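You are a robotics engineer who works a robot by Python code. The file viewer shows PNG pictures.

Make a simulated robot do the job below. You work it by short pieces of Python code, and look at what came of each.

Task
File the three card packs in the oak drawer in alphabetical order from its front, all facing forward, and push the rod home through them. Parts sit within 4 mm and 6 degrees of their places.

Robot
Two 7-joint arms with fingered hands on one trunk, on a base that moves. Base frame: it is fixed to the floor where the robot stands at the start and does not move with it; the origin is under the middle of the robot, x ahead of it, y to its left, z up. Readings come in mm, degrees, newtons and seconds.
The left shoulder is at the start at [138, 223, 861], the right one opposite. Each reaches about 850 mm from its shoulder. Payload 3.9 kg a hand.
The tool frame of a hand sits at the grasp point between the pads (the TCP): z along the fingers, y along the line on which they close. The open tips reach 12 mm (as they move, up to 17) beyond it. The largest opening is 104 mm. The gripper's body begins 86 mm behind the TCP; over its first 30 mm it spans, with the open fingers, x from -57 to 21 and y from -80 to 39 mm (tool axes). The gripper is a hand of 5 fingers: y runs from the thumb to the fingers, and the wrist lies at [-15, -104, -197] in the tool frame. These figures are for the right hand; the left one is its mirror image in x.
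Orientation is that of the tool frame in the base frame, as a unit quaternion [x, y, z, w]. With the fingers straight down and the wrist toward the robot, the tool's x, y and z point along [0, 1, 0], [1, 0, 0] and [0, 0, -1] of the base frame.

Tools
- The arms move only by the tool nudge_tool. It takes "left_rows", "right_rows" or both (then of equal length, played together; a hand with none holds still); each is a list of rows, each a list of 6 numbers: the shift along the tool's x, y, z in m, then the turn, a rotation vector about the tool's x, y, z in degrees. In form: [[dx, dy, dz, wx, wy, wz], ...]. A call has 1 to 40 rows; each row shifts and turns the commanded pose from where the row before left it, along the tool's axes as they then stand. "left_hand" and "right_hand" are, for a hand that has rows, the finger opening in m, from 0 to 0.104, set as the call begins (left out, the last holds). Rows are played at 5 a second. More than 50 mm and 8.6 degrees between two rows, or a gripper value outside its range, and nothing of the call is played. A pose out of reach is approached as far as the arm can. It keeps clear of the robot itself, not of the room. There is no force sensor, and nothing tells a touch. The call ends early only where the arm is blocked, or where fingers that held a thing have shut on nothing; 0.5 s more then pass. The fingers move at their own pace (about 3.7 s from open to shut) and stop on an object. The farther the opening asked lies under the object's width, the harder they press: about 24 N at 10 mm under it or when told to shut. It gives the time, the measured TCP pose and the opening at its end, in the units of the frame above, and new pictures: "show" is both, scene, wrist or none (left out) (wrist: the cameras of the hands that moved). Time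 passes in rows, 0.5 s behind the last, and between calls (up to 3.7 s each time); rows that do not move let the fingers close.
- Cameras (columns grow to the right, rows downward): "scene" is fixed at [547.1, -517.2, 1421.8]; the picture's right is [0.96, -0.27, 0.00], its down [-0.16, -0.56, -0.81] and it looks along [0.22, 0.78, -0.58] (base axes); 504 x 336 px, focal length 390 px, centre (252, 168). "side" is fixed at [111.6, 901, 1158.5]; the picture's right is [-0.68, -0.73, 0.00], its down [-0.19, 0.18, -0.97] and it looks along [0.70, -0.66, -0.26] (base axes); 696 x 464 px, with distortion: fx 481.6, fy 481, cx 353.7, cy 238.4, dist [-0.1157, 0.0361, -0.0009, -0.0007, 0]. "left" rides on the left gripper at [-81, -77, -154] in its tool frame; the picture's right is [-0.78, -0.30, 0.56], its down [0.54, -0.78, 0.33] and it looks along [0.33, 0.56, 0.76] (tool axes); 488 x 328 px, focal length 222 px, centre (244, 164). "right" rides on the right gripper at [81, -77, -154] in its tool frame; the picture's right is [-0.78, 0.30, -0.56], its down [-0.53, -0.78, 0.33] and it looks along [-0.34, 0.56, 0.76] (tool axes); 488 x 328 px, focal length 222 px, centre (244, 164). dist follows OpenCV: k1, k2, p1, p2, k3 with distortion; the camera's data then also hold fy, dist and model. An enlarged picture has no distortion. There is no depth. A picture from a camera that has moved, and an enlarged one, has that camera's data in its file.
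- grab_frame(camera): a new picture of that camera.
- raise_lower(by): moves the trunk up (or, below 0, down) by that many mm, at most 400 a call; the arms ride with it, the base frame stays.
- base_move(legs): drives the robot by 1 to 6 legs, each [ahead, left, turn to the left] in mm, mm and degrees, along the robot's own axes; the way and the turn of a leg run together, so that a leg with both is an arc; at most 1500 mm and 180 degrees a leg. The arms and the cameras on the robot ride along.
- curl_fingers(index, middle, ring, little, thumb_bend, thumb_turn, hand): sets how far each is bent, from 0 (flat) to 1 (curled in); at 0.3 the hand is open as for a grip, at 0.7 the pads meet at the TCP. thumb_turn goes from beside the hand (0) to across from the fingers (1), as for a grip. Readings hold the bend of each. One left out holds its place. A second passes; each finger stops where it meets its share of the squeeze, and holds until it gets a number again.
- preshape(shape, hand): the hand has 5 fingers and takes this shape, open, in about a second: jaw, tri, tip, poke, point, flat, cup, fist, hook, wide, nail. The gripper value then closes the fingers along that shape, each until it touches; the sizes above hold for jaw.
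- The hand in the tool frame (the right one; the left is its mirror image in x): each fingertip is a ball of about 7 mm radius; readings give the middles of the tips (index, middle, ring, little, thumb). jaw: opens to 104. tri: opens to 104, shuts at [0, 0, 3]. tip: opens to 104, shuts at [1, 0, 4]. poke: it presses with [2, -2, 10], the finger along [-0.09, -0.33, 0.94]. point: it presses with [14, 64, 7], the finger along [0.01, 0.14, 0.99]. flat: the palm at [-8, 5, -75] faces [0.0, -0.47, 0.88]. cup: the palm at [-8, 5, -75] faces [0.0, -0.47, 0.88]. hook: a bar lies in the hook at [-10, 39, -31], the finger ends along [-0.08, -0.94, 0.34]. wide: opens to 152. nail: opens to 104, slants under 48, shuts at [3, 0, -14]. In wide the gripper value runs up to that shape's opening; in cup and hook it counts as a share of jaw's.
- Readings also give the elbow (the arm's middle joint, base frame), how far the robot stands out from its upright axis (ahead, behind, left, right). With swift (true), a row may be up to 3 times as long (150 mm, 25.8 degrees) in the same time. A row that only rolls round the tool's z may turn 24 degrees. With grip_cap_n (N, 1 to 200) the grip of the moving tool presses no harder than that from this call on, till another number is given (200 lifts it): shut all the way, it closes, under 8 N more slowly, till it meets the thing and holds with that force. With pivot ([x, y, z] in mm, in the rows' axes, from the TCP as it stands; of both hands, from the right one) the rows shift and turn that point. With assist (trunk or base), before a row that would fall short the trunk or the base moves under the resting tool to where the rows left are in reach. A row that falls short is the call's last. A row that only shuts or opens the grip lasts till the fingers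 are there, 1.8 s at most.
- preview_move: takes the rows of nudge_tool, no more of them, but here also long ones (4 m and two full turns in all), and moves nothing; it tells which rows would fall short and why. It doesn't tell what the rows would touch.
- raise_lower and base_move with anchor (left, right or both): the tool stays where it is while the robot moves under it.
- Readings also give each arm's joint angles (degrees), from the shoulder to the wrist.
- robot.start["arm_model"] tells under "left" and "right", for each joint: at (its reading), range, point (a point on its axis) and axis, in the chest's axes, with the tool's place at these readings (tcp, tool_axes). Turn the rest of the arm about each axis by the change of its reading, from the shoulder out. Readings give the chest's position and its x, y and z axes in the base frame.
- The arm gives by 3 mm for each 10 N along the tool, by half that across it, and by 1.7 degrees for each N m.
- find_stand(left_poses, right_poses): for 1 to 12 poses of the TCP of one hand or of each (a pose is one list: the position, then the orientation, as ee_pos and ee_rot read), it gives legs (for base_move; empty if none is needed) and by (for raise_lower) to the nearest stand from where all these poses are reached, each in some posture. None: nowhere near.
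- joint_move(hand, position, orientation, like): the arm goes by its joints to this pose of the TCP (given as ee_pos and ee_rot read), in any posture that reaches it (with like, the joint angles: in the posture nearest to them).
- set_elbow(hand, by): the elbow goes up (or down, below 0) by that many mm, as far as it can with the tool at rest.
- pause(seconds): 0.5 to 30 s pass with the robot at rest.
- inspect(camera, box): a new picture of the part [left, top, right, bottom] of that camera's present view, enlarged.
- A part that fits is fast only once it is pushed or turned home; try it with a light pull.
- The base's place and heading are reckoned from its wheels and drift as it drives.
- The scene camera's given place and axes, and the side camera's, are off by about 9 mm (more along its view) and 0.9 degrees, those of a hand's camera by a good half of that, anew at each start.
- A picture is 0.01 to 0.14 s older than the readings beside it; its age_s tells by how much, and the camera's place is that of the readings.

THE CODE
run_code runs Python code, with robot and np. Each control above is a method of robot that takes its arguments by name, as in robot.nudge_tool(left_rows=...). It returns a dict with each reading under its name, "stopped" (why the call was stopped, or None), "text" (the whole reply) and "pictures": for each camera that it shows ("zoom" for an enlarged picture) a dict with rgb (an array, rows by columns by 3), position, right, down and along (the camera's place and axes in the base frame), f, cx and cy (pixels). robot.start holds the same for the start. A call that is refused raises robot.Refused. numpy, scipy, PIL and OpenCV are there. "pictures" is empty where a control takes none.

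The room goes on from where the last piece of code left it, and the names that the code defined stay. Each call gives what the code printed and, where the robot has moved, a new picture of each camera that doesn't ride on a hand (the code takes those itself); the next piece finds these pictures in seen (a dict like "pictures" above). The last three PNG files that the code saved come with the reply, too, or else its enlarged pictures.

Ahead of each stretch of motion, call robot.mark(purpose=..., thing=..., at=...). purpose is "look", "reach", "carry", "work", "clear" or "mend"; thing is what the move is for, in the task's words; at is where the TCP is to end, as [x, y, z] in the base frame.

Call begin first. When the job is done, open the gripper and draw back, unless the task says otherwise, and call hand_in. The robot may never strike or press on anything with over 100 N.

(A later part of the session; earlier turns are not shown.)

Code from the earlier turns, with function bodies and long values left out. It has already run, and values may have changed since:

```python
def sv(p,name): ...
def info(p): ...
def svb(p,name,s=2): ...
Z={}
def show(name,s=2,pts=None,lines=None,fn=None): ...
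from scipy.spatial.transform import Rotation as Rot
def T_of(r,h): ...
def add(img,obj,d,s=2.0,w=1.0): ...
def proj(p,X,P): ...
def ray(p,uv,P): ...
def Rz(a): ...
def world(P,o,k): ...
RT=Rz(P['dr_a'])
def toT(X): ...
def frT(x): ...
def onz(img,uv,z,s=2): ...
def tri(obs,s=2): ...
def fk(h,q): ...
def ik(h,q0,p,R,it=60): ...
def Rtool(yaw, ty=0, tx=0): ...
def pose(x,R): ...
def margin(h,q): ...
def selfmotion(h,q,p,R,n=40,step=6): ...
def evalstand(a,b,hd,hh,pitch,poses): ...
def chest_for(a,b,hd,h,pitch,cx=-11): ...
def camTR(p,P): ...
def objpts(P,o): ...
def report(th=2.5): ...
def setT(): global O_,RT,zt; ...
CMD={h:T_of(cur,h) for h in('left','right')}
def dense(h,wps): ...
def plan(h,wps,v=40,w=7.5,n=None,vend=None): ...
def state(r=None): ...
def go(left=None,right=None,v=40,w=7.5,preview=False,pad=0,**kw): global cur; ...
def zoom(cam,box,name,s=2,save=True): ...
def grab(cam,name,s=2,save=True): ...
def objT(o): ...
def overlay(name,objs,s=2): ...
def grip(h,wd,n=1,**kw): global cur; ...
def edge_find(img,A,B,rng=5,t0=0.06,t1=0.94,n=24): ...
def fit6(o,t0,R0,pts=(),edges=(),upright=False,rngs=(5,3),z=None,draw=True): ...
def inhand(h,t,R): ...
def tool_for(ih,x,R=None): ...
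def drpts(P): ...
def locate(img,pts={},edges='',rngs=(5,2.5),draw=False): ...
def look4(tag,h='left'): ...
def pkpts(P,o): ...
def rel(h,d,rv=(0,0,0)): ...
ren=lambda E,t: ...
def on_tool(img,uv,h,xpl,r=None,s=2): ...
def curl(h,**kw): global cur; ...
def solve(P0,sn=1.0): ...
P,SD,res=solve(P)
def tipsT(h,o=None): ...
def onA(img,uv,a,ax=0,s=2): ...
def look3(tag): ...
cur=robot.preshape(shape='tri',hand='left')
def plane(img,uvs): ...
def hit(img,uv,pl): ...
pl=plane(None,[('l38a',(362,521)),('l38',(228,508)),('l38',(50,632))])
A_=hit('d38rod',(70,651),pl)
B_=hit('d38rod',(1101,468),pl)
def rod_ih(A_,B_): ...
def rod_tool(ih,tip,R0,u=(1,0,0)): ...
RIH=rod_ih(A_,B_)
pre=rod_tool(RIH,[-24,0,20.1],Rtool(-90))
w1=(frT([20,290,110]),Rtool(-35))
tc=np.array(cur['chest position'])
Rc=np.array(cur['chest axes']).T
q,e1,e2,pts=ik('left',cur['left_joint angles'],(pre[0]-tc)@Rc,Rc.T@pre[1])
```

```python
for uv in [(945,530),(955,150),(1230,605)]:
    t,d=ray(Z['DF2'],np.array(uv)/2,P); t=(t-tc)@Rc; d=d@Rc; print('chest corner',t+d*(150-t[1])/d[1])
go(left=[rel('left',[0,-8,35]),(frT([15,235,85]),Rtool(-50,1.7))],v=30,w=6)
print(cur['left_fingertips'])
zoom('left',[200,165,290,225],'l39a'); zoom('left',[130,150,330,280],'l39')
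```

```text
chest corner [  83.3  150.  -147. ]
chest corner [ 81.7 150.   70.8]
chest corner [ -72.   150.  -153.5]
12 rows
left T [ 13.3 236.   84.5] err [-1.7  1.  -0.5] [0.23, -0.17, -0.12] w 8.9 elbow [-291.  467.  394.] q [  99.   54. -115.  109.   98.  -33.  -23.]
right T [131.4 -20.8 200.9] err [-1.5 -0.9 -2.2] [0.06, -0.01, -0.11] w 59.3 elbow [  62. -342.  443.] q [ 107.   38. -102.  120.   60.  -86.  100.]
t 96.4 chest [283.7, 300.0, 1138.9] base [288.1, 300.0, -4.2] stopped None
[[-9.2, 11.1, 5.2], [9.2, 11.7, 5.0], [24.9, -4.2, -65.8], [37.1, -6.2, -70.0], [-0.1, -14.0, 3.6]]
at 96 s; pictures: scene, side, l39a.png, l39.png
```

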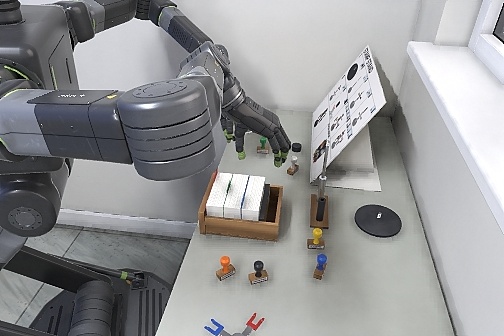

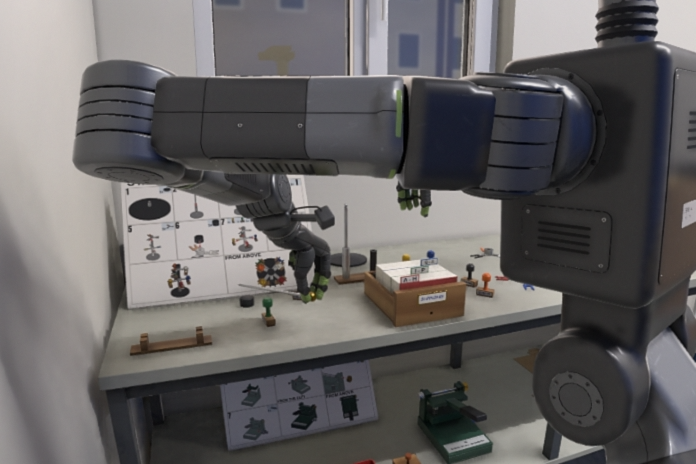

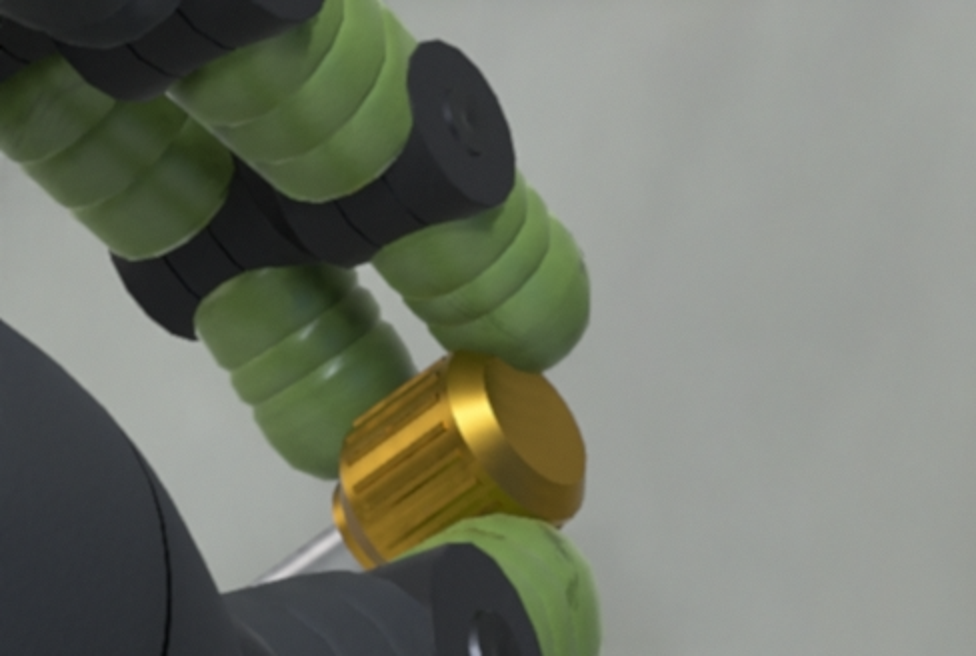

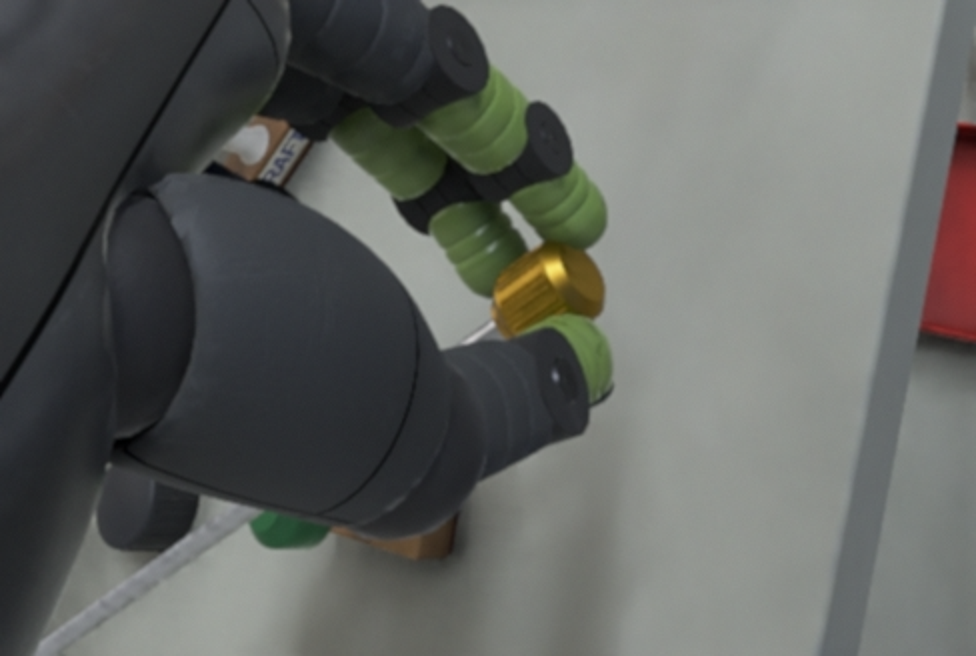

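```python
pre=rod_tool(RIH,[-25,0,20.6],Rtool(-90))
wps=[(frT([-150,140,62]),Rtool(-79,1.7)),(frT([-203,45,33]),Rtool(-87,1.7)),pre]
Pd,Rd=dense('left',wps); tips=toT(Pd+Rd.apply(RIH[0])); print(tips[::50].round())
go(left=wps,v=28,w=6)
print(cur['left_fingertips'])
zoom('side',[400,280,516,357],'d40'); zoom('scene',[120,180,222,248],'s40'); zoom('left',[110,170,310,320],'l40')
```

```text
[[144. 355.  82.]
 [124. 332.  81.]
 [103. 306.  78.]
 [ 83. 280.  75.]
 [ 64. 252.  71.]
 [ 46. 224.  67.]
 [ 29. 196.  62.]
 [ 12. 168.  56.]
 [ -5. 139.  49.]
 [-20. 107.  41.]
 [-28.  74.  33.]
 [-28.  38.  26.]]
15 rows
left T [-202.4   -0.9   21.1] err [-1.7  1.8 -2.1] [0.24, 0.03, -0.11] w 8.2 elbow [-192.  395.  287.] q [  76.   31. -115.  137.   51.  -43.    2.]
right T [133.1 -21.8 199.7] err [ 0.2 -1.9 -3.4] [0.06, -0.01, -0.11] w 59.3 elbow [  65. -344.  444.] q [ 107.   38. -102.  120.   61.  -86.  100.]
t 99.8 chest [283.5, 299.4, 1138.4] base [288.1, 300.0, -4.2] stopped None
[[-9.4, 10.5, 4.2], [9.2, 11.7, 5.0], [24.9, -4.2, -65.8], [37.1, -6.2, -70.0], [1.1, -12.2, 3.0]]
at 100 s; pictures: scene, side, d40.png, s40.png, l40.png
```

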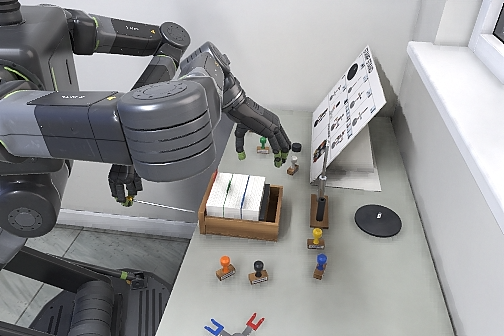

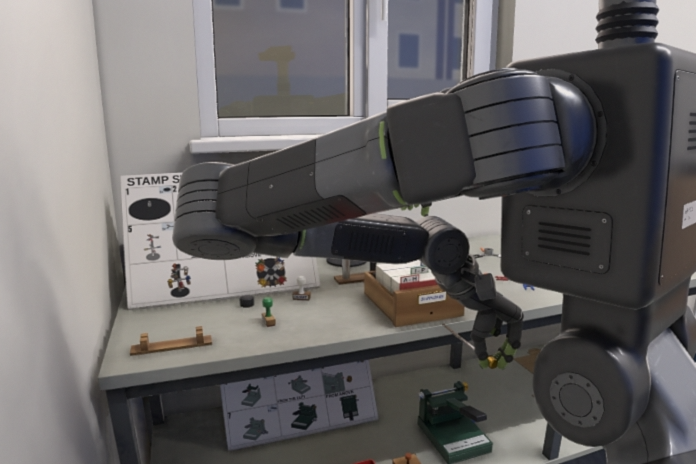

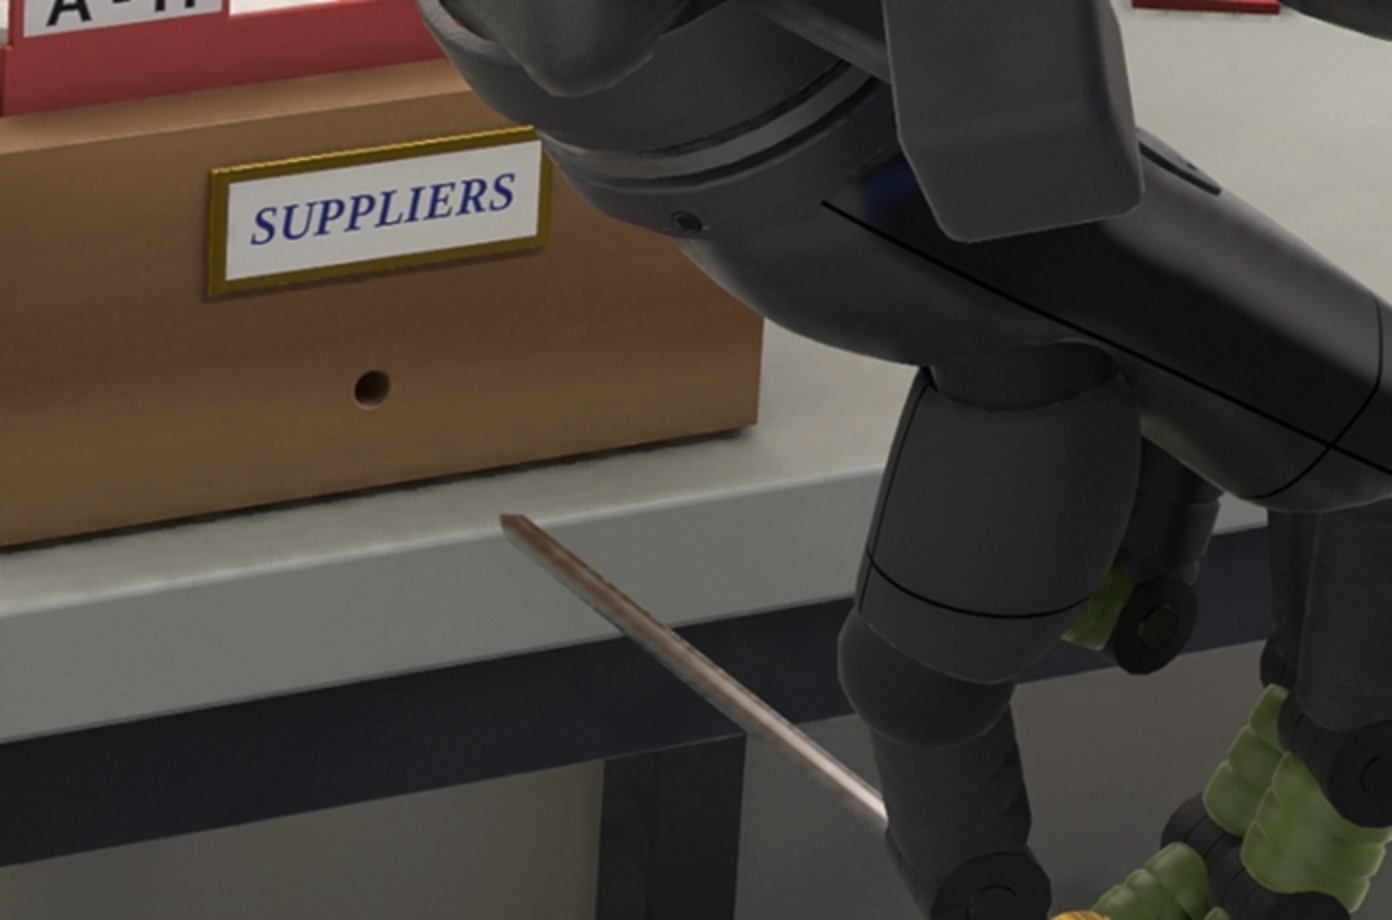

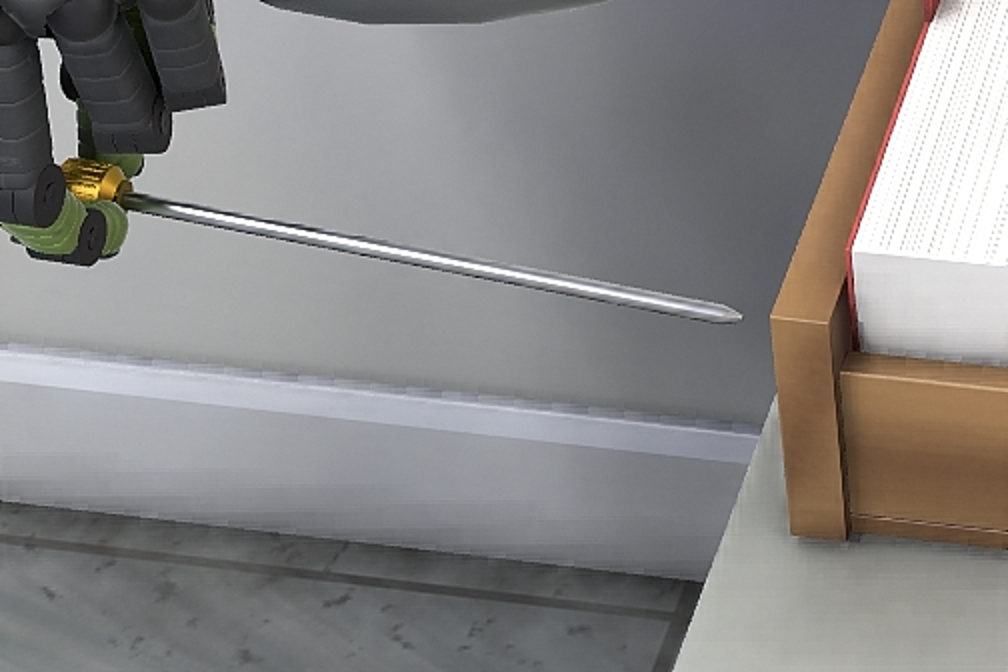

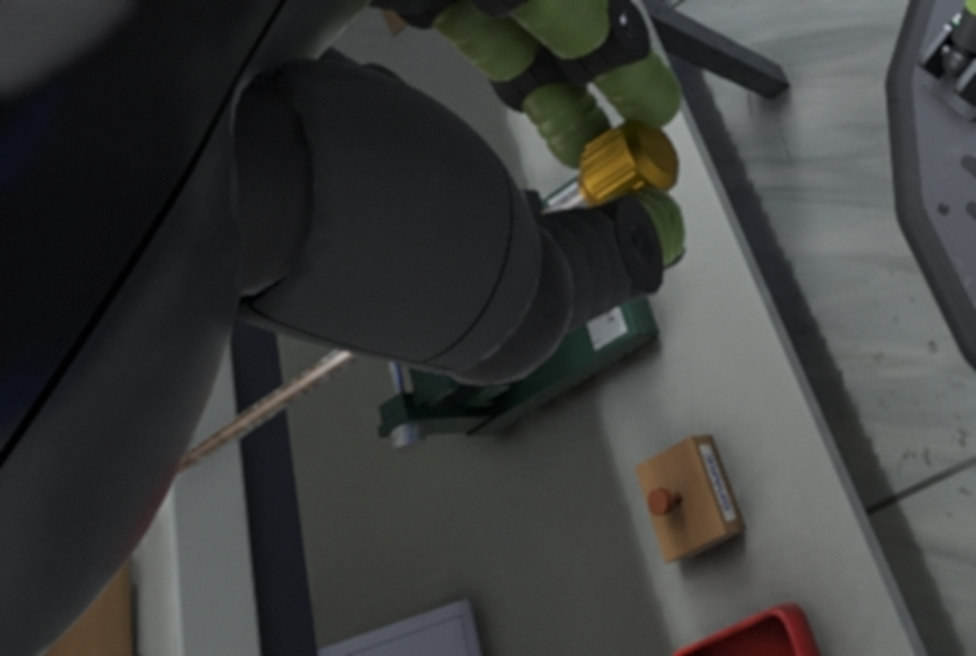

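```python
print('hole model',proj(Z['d40'],frT([0,0,P['hz']]),P)*2,'seen on face',onA('d40',(372,389),0))
print('FTR model',proj(Z['s40'],objpts(P,'dr')['FTR'],P)*2)
X,e_=tri([('d40',(503,516)),('s40',(742,317))]); print('tip',toT(X),e_)
pl=plane('d40',[(516,527),(700,671),(880,812)]); A_=hit('s40',(742,317),pl); B_=hit('s40',(124,198),pl); print(A_,B_,np.linalg.norm(A_-B_))
pl2=plane('l40',[(590,187),(342,356),(182,463)]); print('left plane dist',(frT(A_)-pl2[0])@pl2[1],(frT(B_)-pl2[0])@pl2[1],pl2[1]@RT)
RIH=rod_ih(A_,B_); print(RIH[0],RIH[1].round(3).tolist())
```

```text
hole model [371.8 386. ] seen on face [ 0.  -0.1 19.6]
FTR model [772.1 317.6]
tip [-29.8  -9.    8.2] [0.2, 0.2]
[-30.   -9.1   8. ] [-194.9   -1.1   19.2] 165.52713880648142
left plane dist -1.0109584768779631 -1.6916075193613114 [-0.  -0.9  0.5]
[170.3   0.5  20.3] [0.995, 0.014, 0.098]
at 100 s; pictures: none, as the robot has not moved
```

```python
robot.mark(purpose='work',thing='rod',at=[float(v) for v in frT([-30,0,23])])
go(left=[rod_tool(RIH,[-21,0,20.0],CMD['left'][1])],v=8,w=2.5)
print(cur['left_fingertips'])
zoom('side',[400,280,516,357],'d41'); zoom('scene',[120,180,222,248],'s41'); zoom('left',[200,165,290,225],'l41a')
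```

```text
4 rows
left T [-194.8    0.    23.1] err [-2.4  2.  -0.5] [0.25, -0.03, 0.25] w 8.2 elbow [-203.  402.  274.] q [  73.   32. -113.  138.   43.  -46.    6.]
right T [133.  -21.6 199.7] err [ 0.1 -1.7 -3.4] [0.06, -0.01, -0.11] w 59.3 elbow [  65. -344.  444.] q [ 107.   38. -102.  120.   61.  -86.  100.]
t 100.9 chest [283.3, 299.8, 1138.4] base [288.1, 300.0, -4.2] stopped None
[[-9.4, 10.5, 4.2], [9.2, 11.7, 5.0], [24.9, -4.2, -65.8], [37.1, -6.2, -70.0], [-0.3, -13.6, 3.2]]
at 101 s; pictures: scene, side, d41.png, s41.png, l41a.png
```

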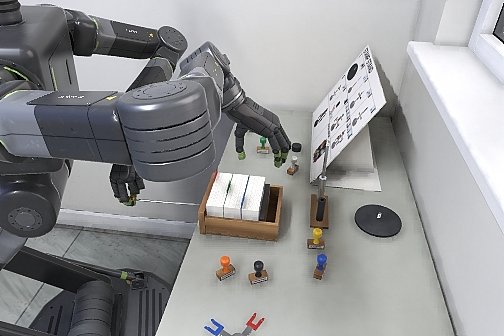

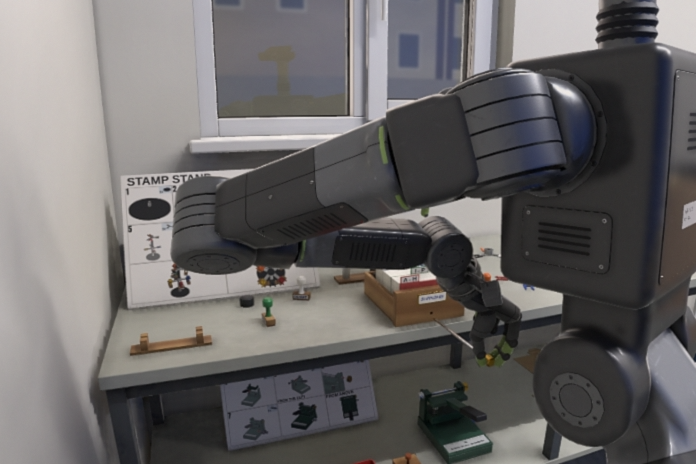

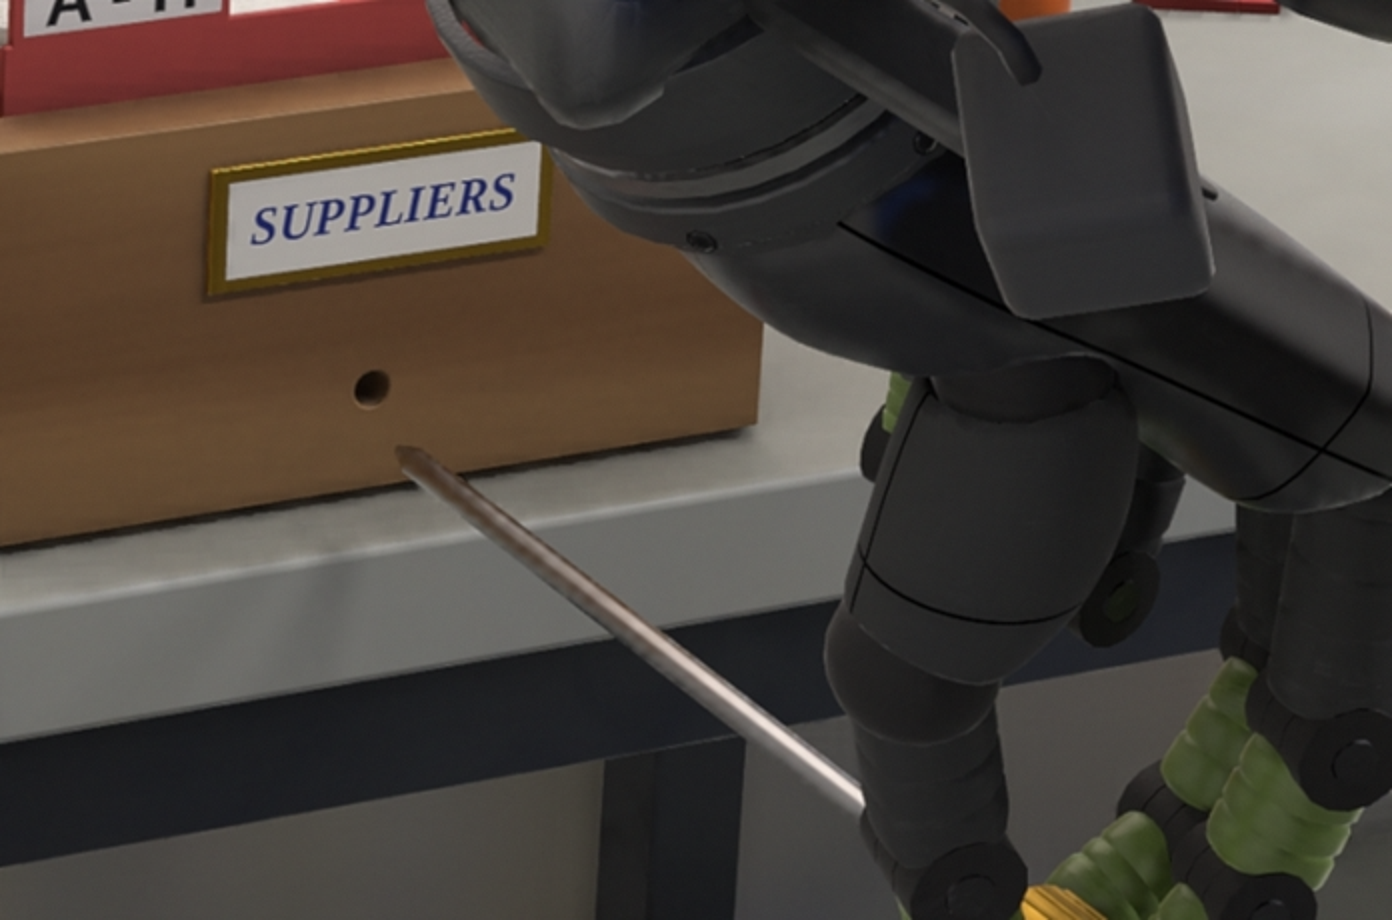

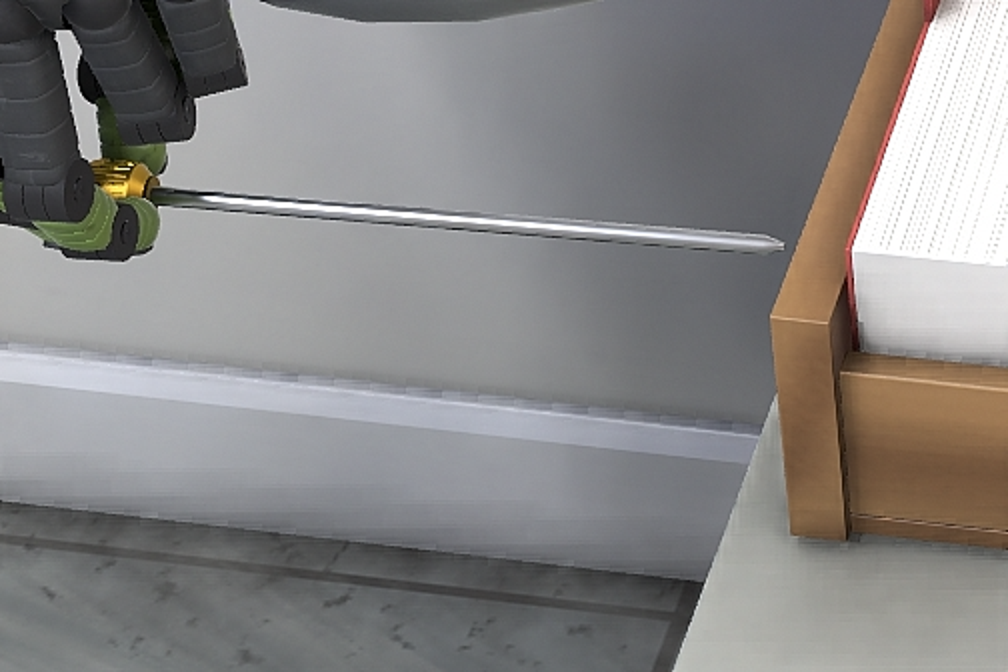

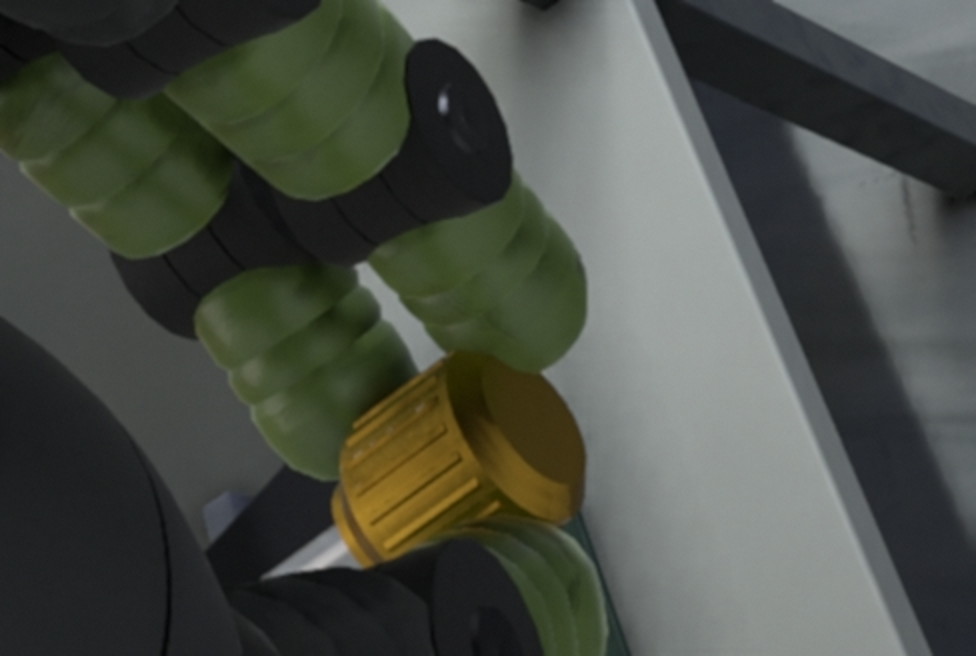

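```python
X,e_=tri([('d41',(399,448)),('s41',(783,246))]); print('tip',toT(X),e_)
pl=plane('d41',[(413,460),(640,635),(860,805)]); A_=hit('s41',(783,246),pl); B_=hit('s41',(152,196),pl); print(A_,B_,np.linalg.norm(A_-B_))
A_=(A_+toT(X))/2
RIH=rod_ih(A_,B_); print(RIH[0],RIH[1].round(3).tolist())
```

```text
tip [-22.4   6.7  19.4] [0.3, 0.3]
[-22.6   6.6  19.2] [-188.     0.5   19.5] 165.51229775554387
[168.8  -6.2  20.9] [0.995, -0.023, 0.099]
at 101 s; pictures: none, as the robot has not moved
```

```python
go(left=[rod_tool(RIH,[-4,0,19.9],CMD['left'][1])],v=10,w=2.5)
print(cur['left_fingertips'])
def lookrod(tag):
    zoom('side',[400,280,516,357],'d'+tag,save=False); zoom('side',[412,298,470,337],'dz'+tag); zoom('scene',[120,180,222,248],'s'+tag)
lookrod('42')
```

```text
4 rows
left T [-177.9   -0.9   23.4] err [-3.7  1.4 -0.6] [0.32, -0.35, 0.13] w 8.3 elbow [-192.  400.  292.] q [  77.   31. -114.  135.   49.  -43.    2.]
right T [133.2 -21.7 199.6] err [ 0.3 -1.7 -3.5] [0.06, -0.01, -0.11] w 59.3 elbow [  65. -344.  444.] q [ 107.   38. -102.  120.   61.  -86.  100.]
t 102.0 chest [283.6, 299.5, 1138.4] base [288.1, 300.0, -4.2] stopped None
[[-9.4, 10.5, 4.2], [9.2, 11.7, 5.0], [24.9, -4.2, -65.8], [37.1, -6.2, -70.0], [-0.3, -13.6, 3.2]]
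at 102 s; pictures: scene, side, dz42.png, s42.png
```

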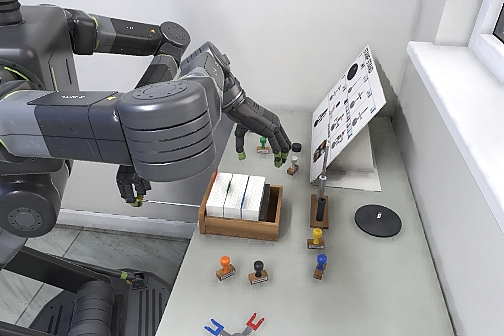

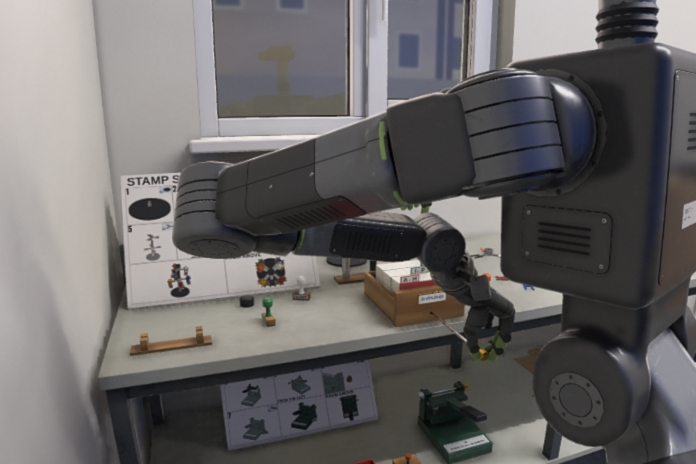

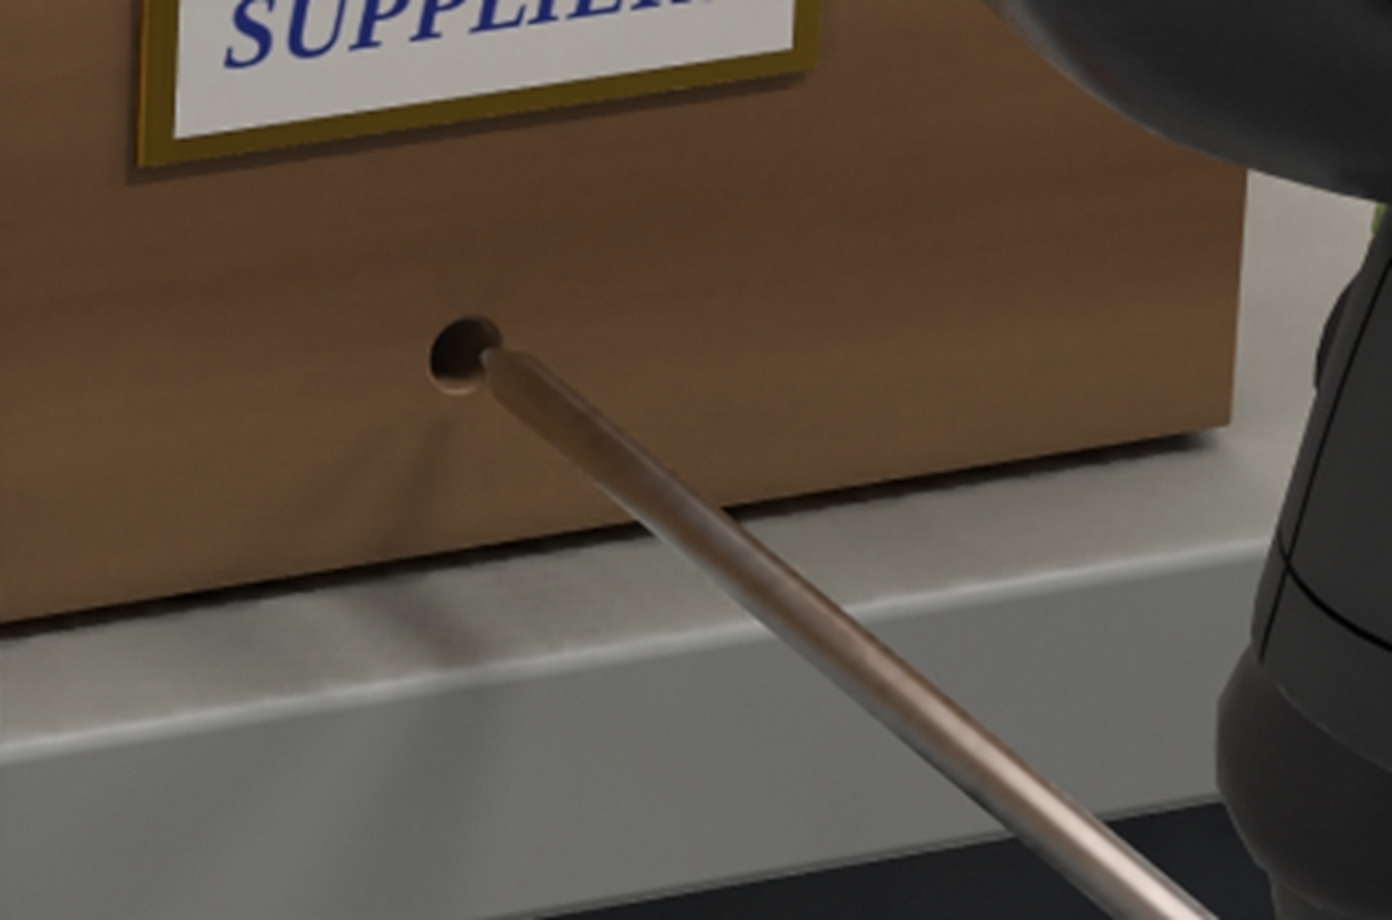

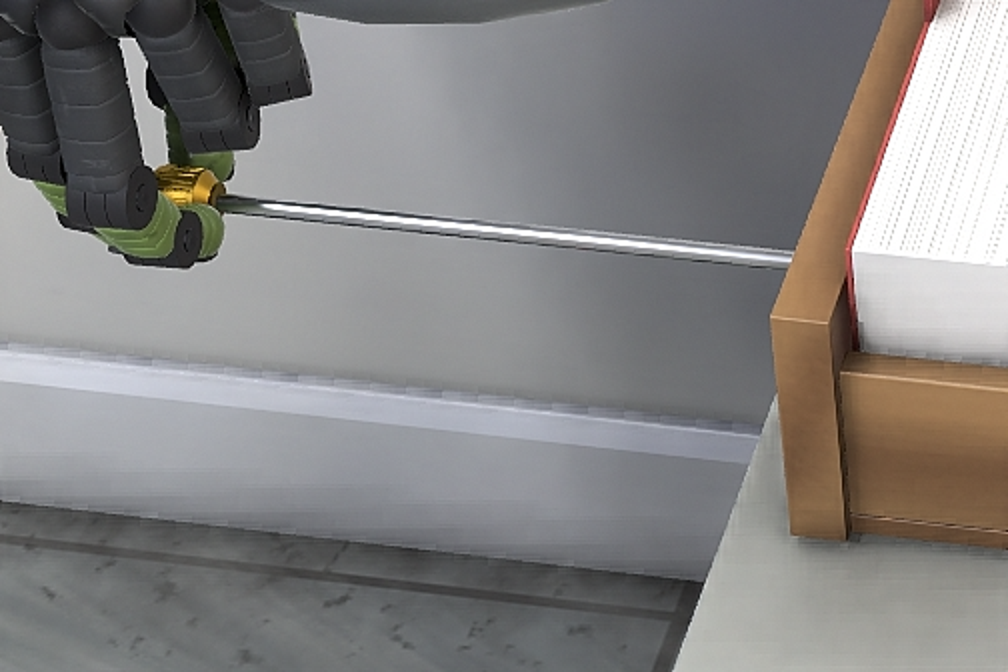

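```python
pls=plane('s42',[(230,204),(520,233),(788,260)]); A_=hit('dz42',(483,352),pls); print('tip',A_,'hole',onA('dz42',(466,356),0))
pl=plane('dz42',[(508,376),(830,640),(1168,918)]); B_=hit('s42',(219,203),pl); print(B_,np.linalg.norm(A_-B_))
RIH=rod_ih(A_,B_); print(RIH[0],RIH[1].round(3).tolist())
```

```text
tip [-2.7 -0.3 21. ] hole [-0.  -0.2 19.5]
[-169.3   -0.6   20.5] 166.62824437437922
[170.3  -5.9  19.9] [0.995, -0.025, 0.096]
at 102 s; pictures: none, as the robot has not moved
```

```python
go(left=[rel('left',[1.5,0,-1.1]),rel('left',[9,0,-1.1])],v=4)
print(cur['left_fingertips']); lookrod('43')
```

```text
5 rows
left T [-173.9   -1.9   21.6] err [-8.8  0.4 -1.3] [0.23, 0.1, 0.02] w 8.9 elbow [-190.  397.  291.] q [  77.   30. -114.  134.   51.  -42.    0.]
right T [132.8 -20.6 200.4] err [-0.2 -0.7 -2.7] [0.16, -0.07, -0.27] w 59.3 elbow [  65. -344.  444.] q [ 107.   38. -102.  120.   61.  -86.  100.]
t 103.5 chest [282.5, 299.4, 1138.5] base [288.0, 300.0, -4.2] stopped None
[[-10.3, 11.6, 4.2], [9.2, 11.1, 4.6], [24.9, -4.2, -65.8], [37.1, -6.2, -70.0], [-0.8, -11.6, 1.9]]
at 104 s; pictures: scene, side, dz43.png, s43.png
```

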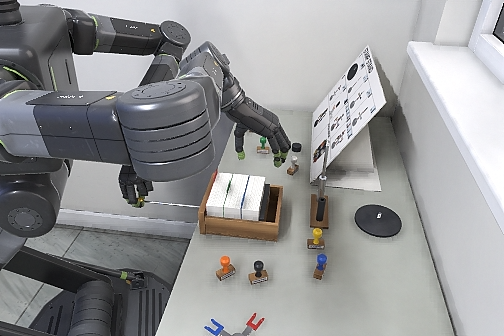

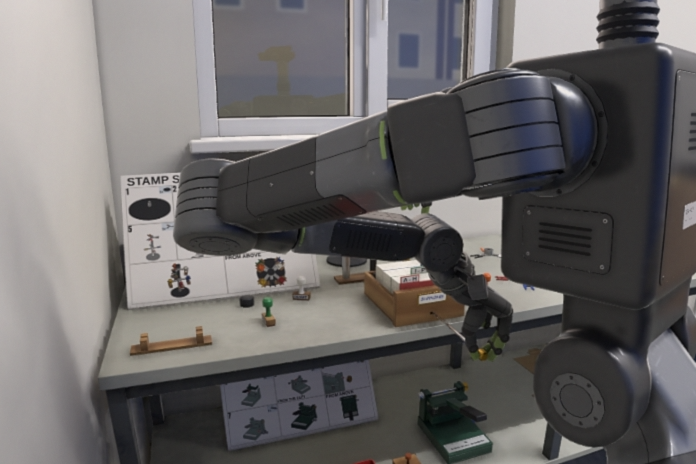

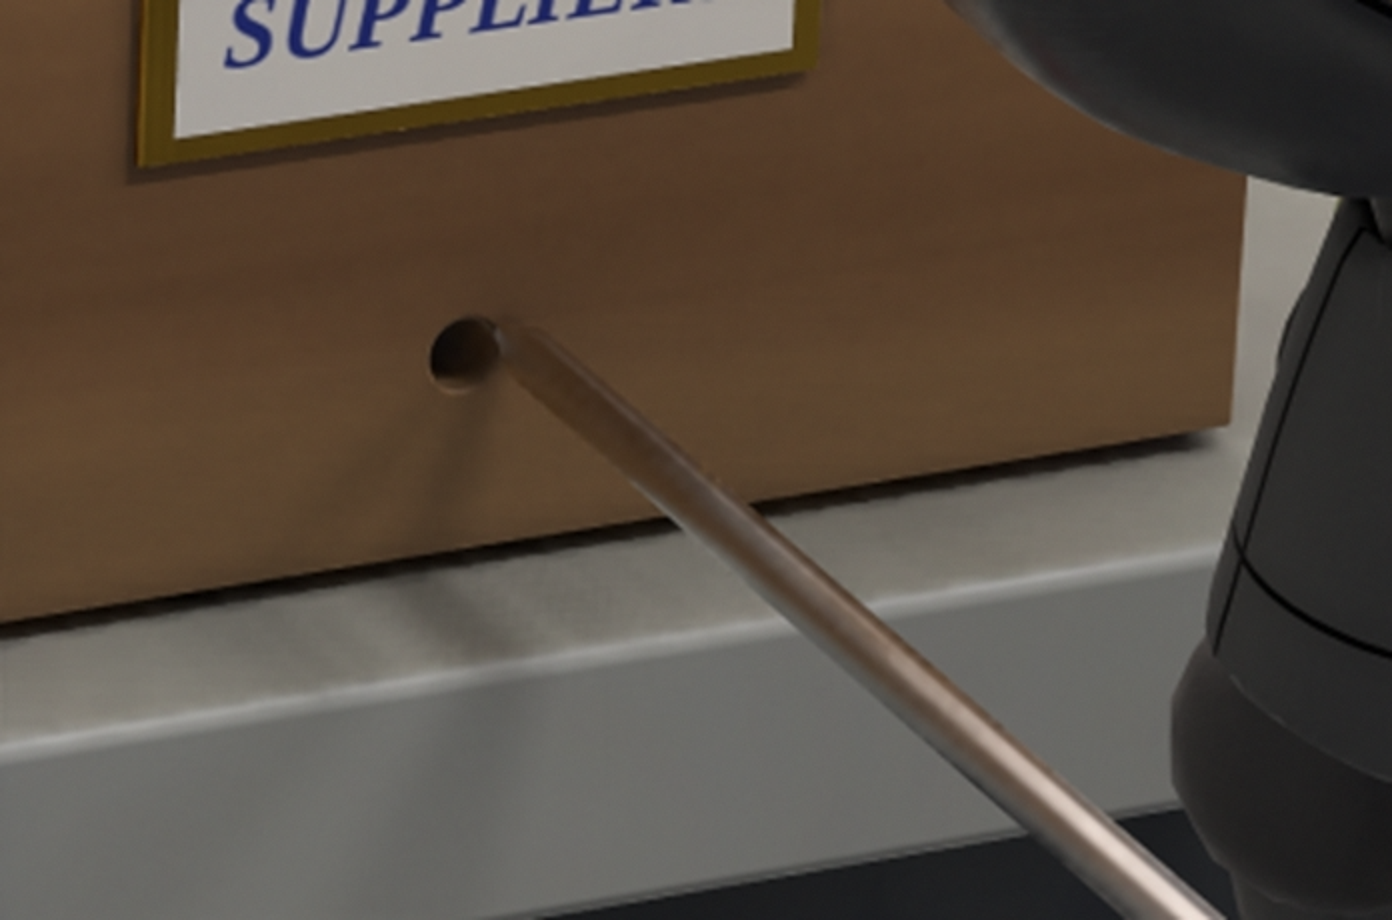

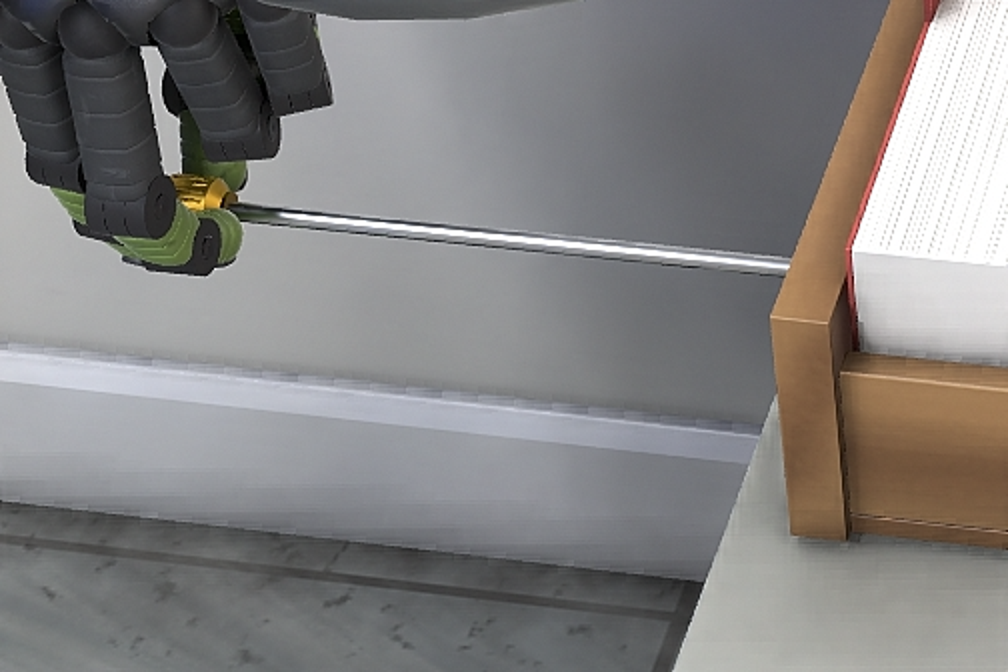

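```python
print(onA('dz43',(500,334),0))
robot.mark(purpose='mend',thing='rod',at=[float(v) for v in frT([-176,0,22])])
go(left=[rel('left',[-6.5,0,0]),rel('left',[-7.5,1.0,-1.2])],v=8)
print(cur['left_fingertips']); lookrod('44'); zoom('left',[200,165,290,225],'l44a')
```

```text
[ 0.  -3.3 21.1]
3 rows
left T [-175.     1.2   20.3] err [-2.3  2.5 -1.4] [0.19, -0.26, 0.02] w 8.4 elbow [-192.  399.  292.] q [  76.   31. -114.  135.   49.  -42.    1.]
right T [132.9 -21.2 199.8] err [-0.  -1.3 -3.3] [0.25, -0.12, -0.27] w 59.3 elbow [  65. -344.  444.] q [ 107.   38. -102.  120.   61.  -86.  100.]
t 104.6 chest [283.9, 299.8, 1137.9] base [288.2, 299.9, -4.2] stopped None
[[-9.1, 10.8, 5.4], [8.2, 11.6, 4.5], [24.9, -4.2, -65.8], [37.1, -6.2, -70.0], [1.0, -12.9, 1.7]]
at 105 s; pictures: scene, side, dz44.png, s44.png, l44a.png
```

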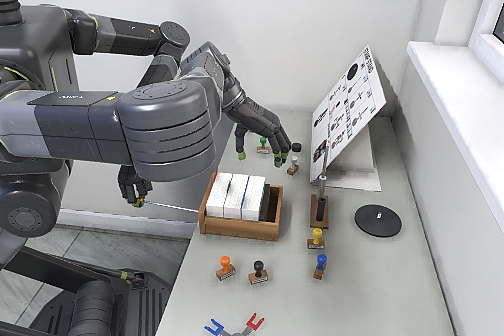

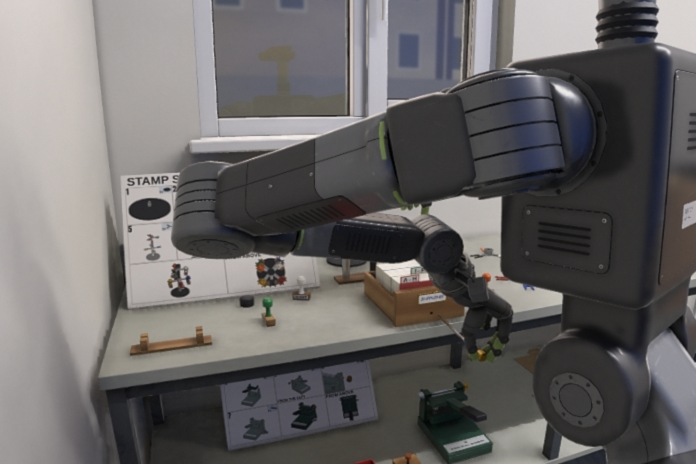

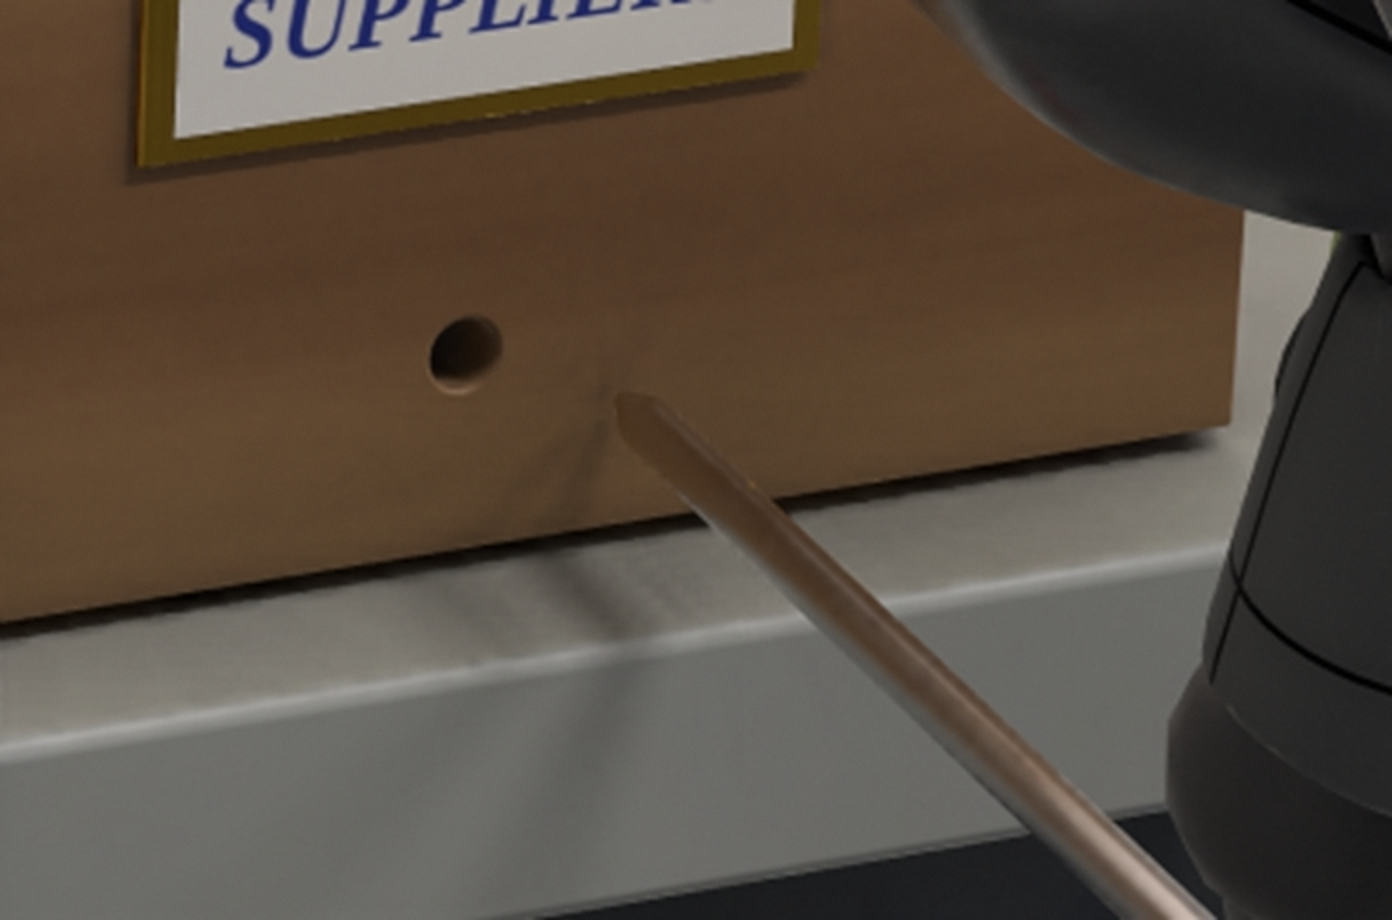

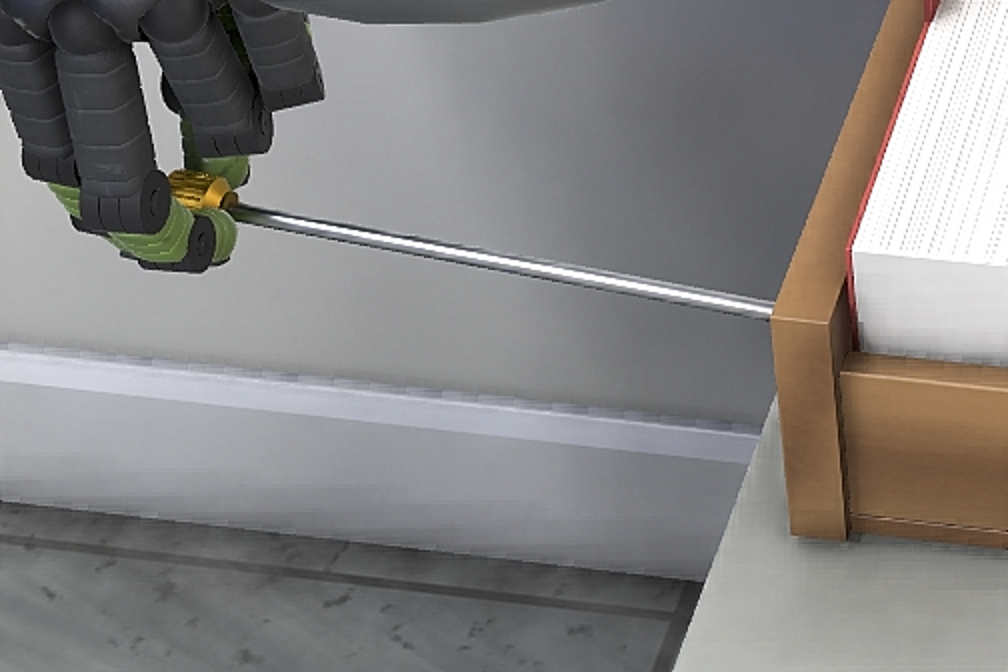

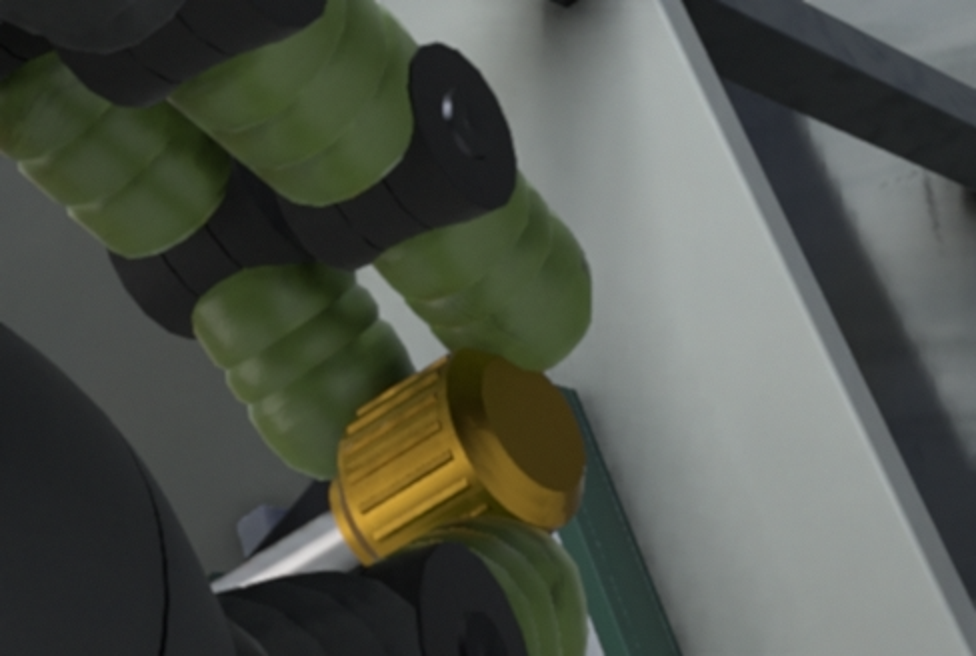

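```python
def measrod(tag,sp,tip,dp,kb):
    global A_,B_,RIH
    pls=plane('s'+tag,sp); A1=hit('dz'+tag,tip,pls); pl=plane('dz'+tag,dp); B_=hit('s'+tag,kb,pl)
    u=(A1-B_)/np.linalg.norm(A1-B_); a2=(B_+u*165.8)[0]; A2=onA('dz'+tag,tip,a2); A_=(A1+A2)/2
    RIH=rod_ih(A_,B_); print('tip',A1,A2,'base',B_,'inhand',RIH[0],RIH[1].round(3).tolist())
measrod('44',[(240,211),(520,264),(770,311)],(620,397),[(642,424),(900,667),(1164,918)],(229,209))
go(left=[rod_tool(RIH,[-3.0,-0.2,19.6],CMD['left'][1])],v=6,w=1.6)
print(cur['left_fingertips']); lookrod('45'); zoom('left',[200,165,290,225],'l45a')
```

```text
tip [ -1.1 -14.6  14. ] [ -2.5 -13.7  14.8] base [-167.6    0.7   17.6] inhand [169.6   8.9  24.1] [0.991, 0.066, 0.118]
6 rows
left T [-178.6   -1.2   23.1] err [-4.2  1.4 -0.5] [0.0, -0.08, 0.03] w 9.1 elbow [-207.  403.  273.] q [  72.   32. -111.  137.   42.  -47.    8.]
right T [132.8 -21.2 199.8] err [-0.1 -1.3 -3.3] [0.25, -0.12, -0.27] w 59.3 elbow [  65. -344.  444.] q [ 107.   38. -102.  120.   61.  -86.  100.]
t 106.5 chest [283.7, 299.9, 1137.9] base [288.1, 300.0, -4.2] stopped None
[[-9.1, 10.8, 5.4], [8.2, 11.6, 4.5], [24.9, -4.2, -65.8], [37.1, -6.2, -70.0], [1.0, -12.9, 1.7]]
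at 106 s; pictures: scene, side, dz45.png, s45.png, l45a.png
```

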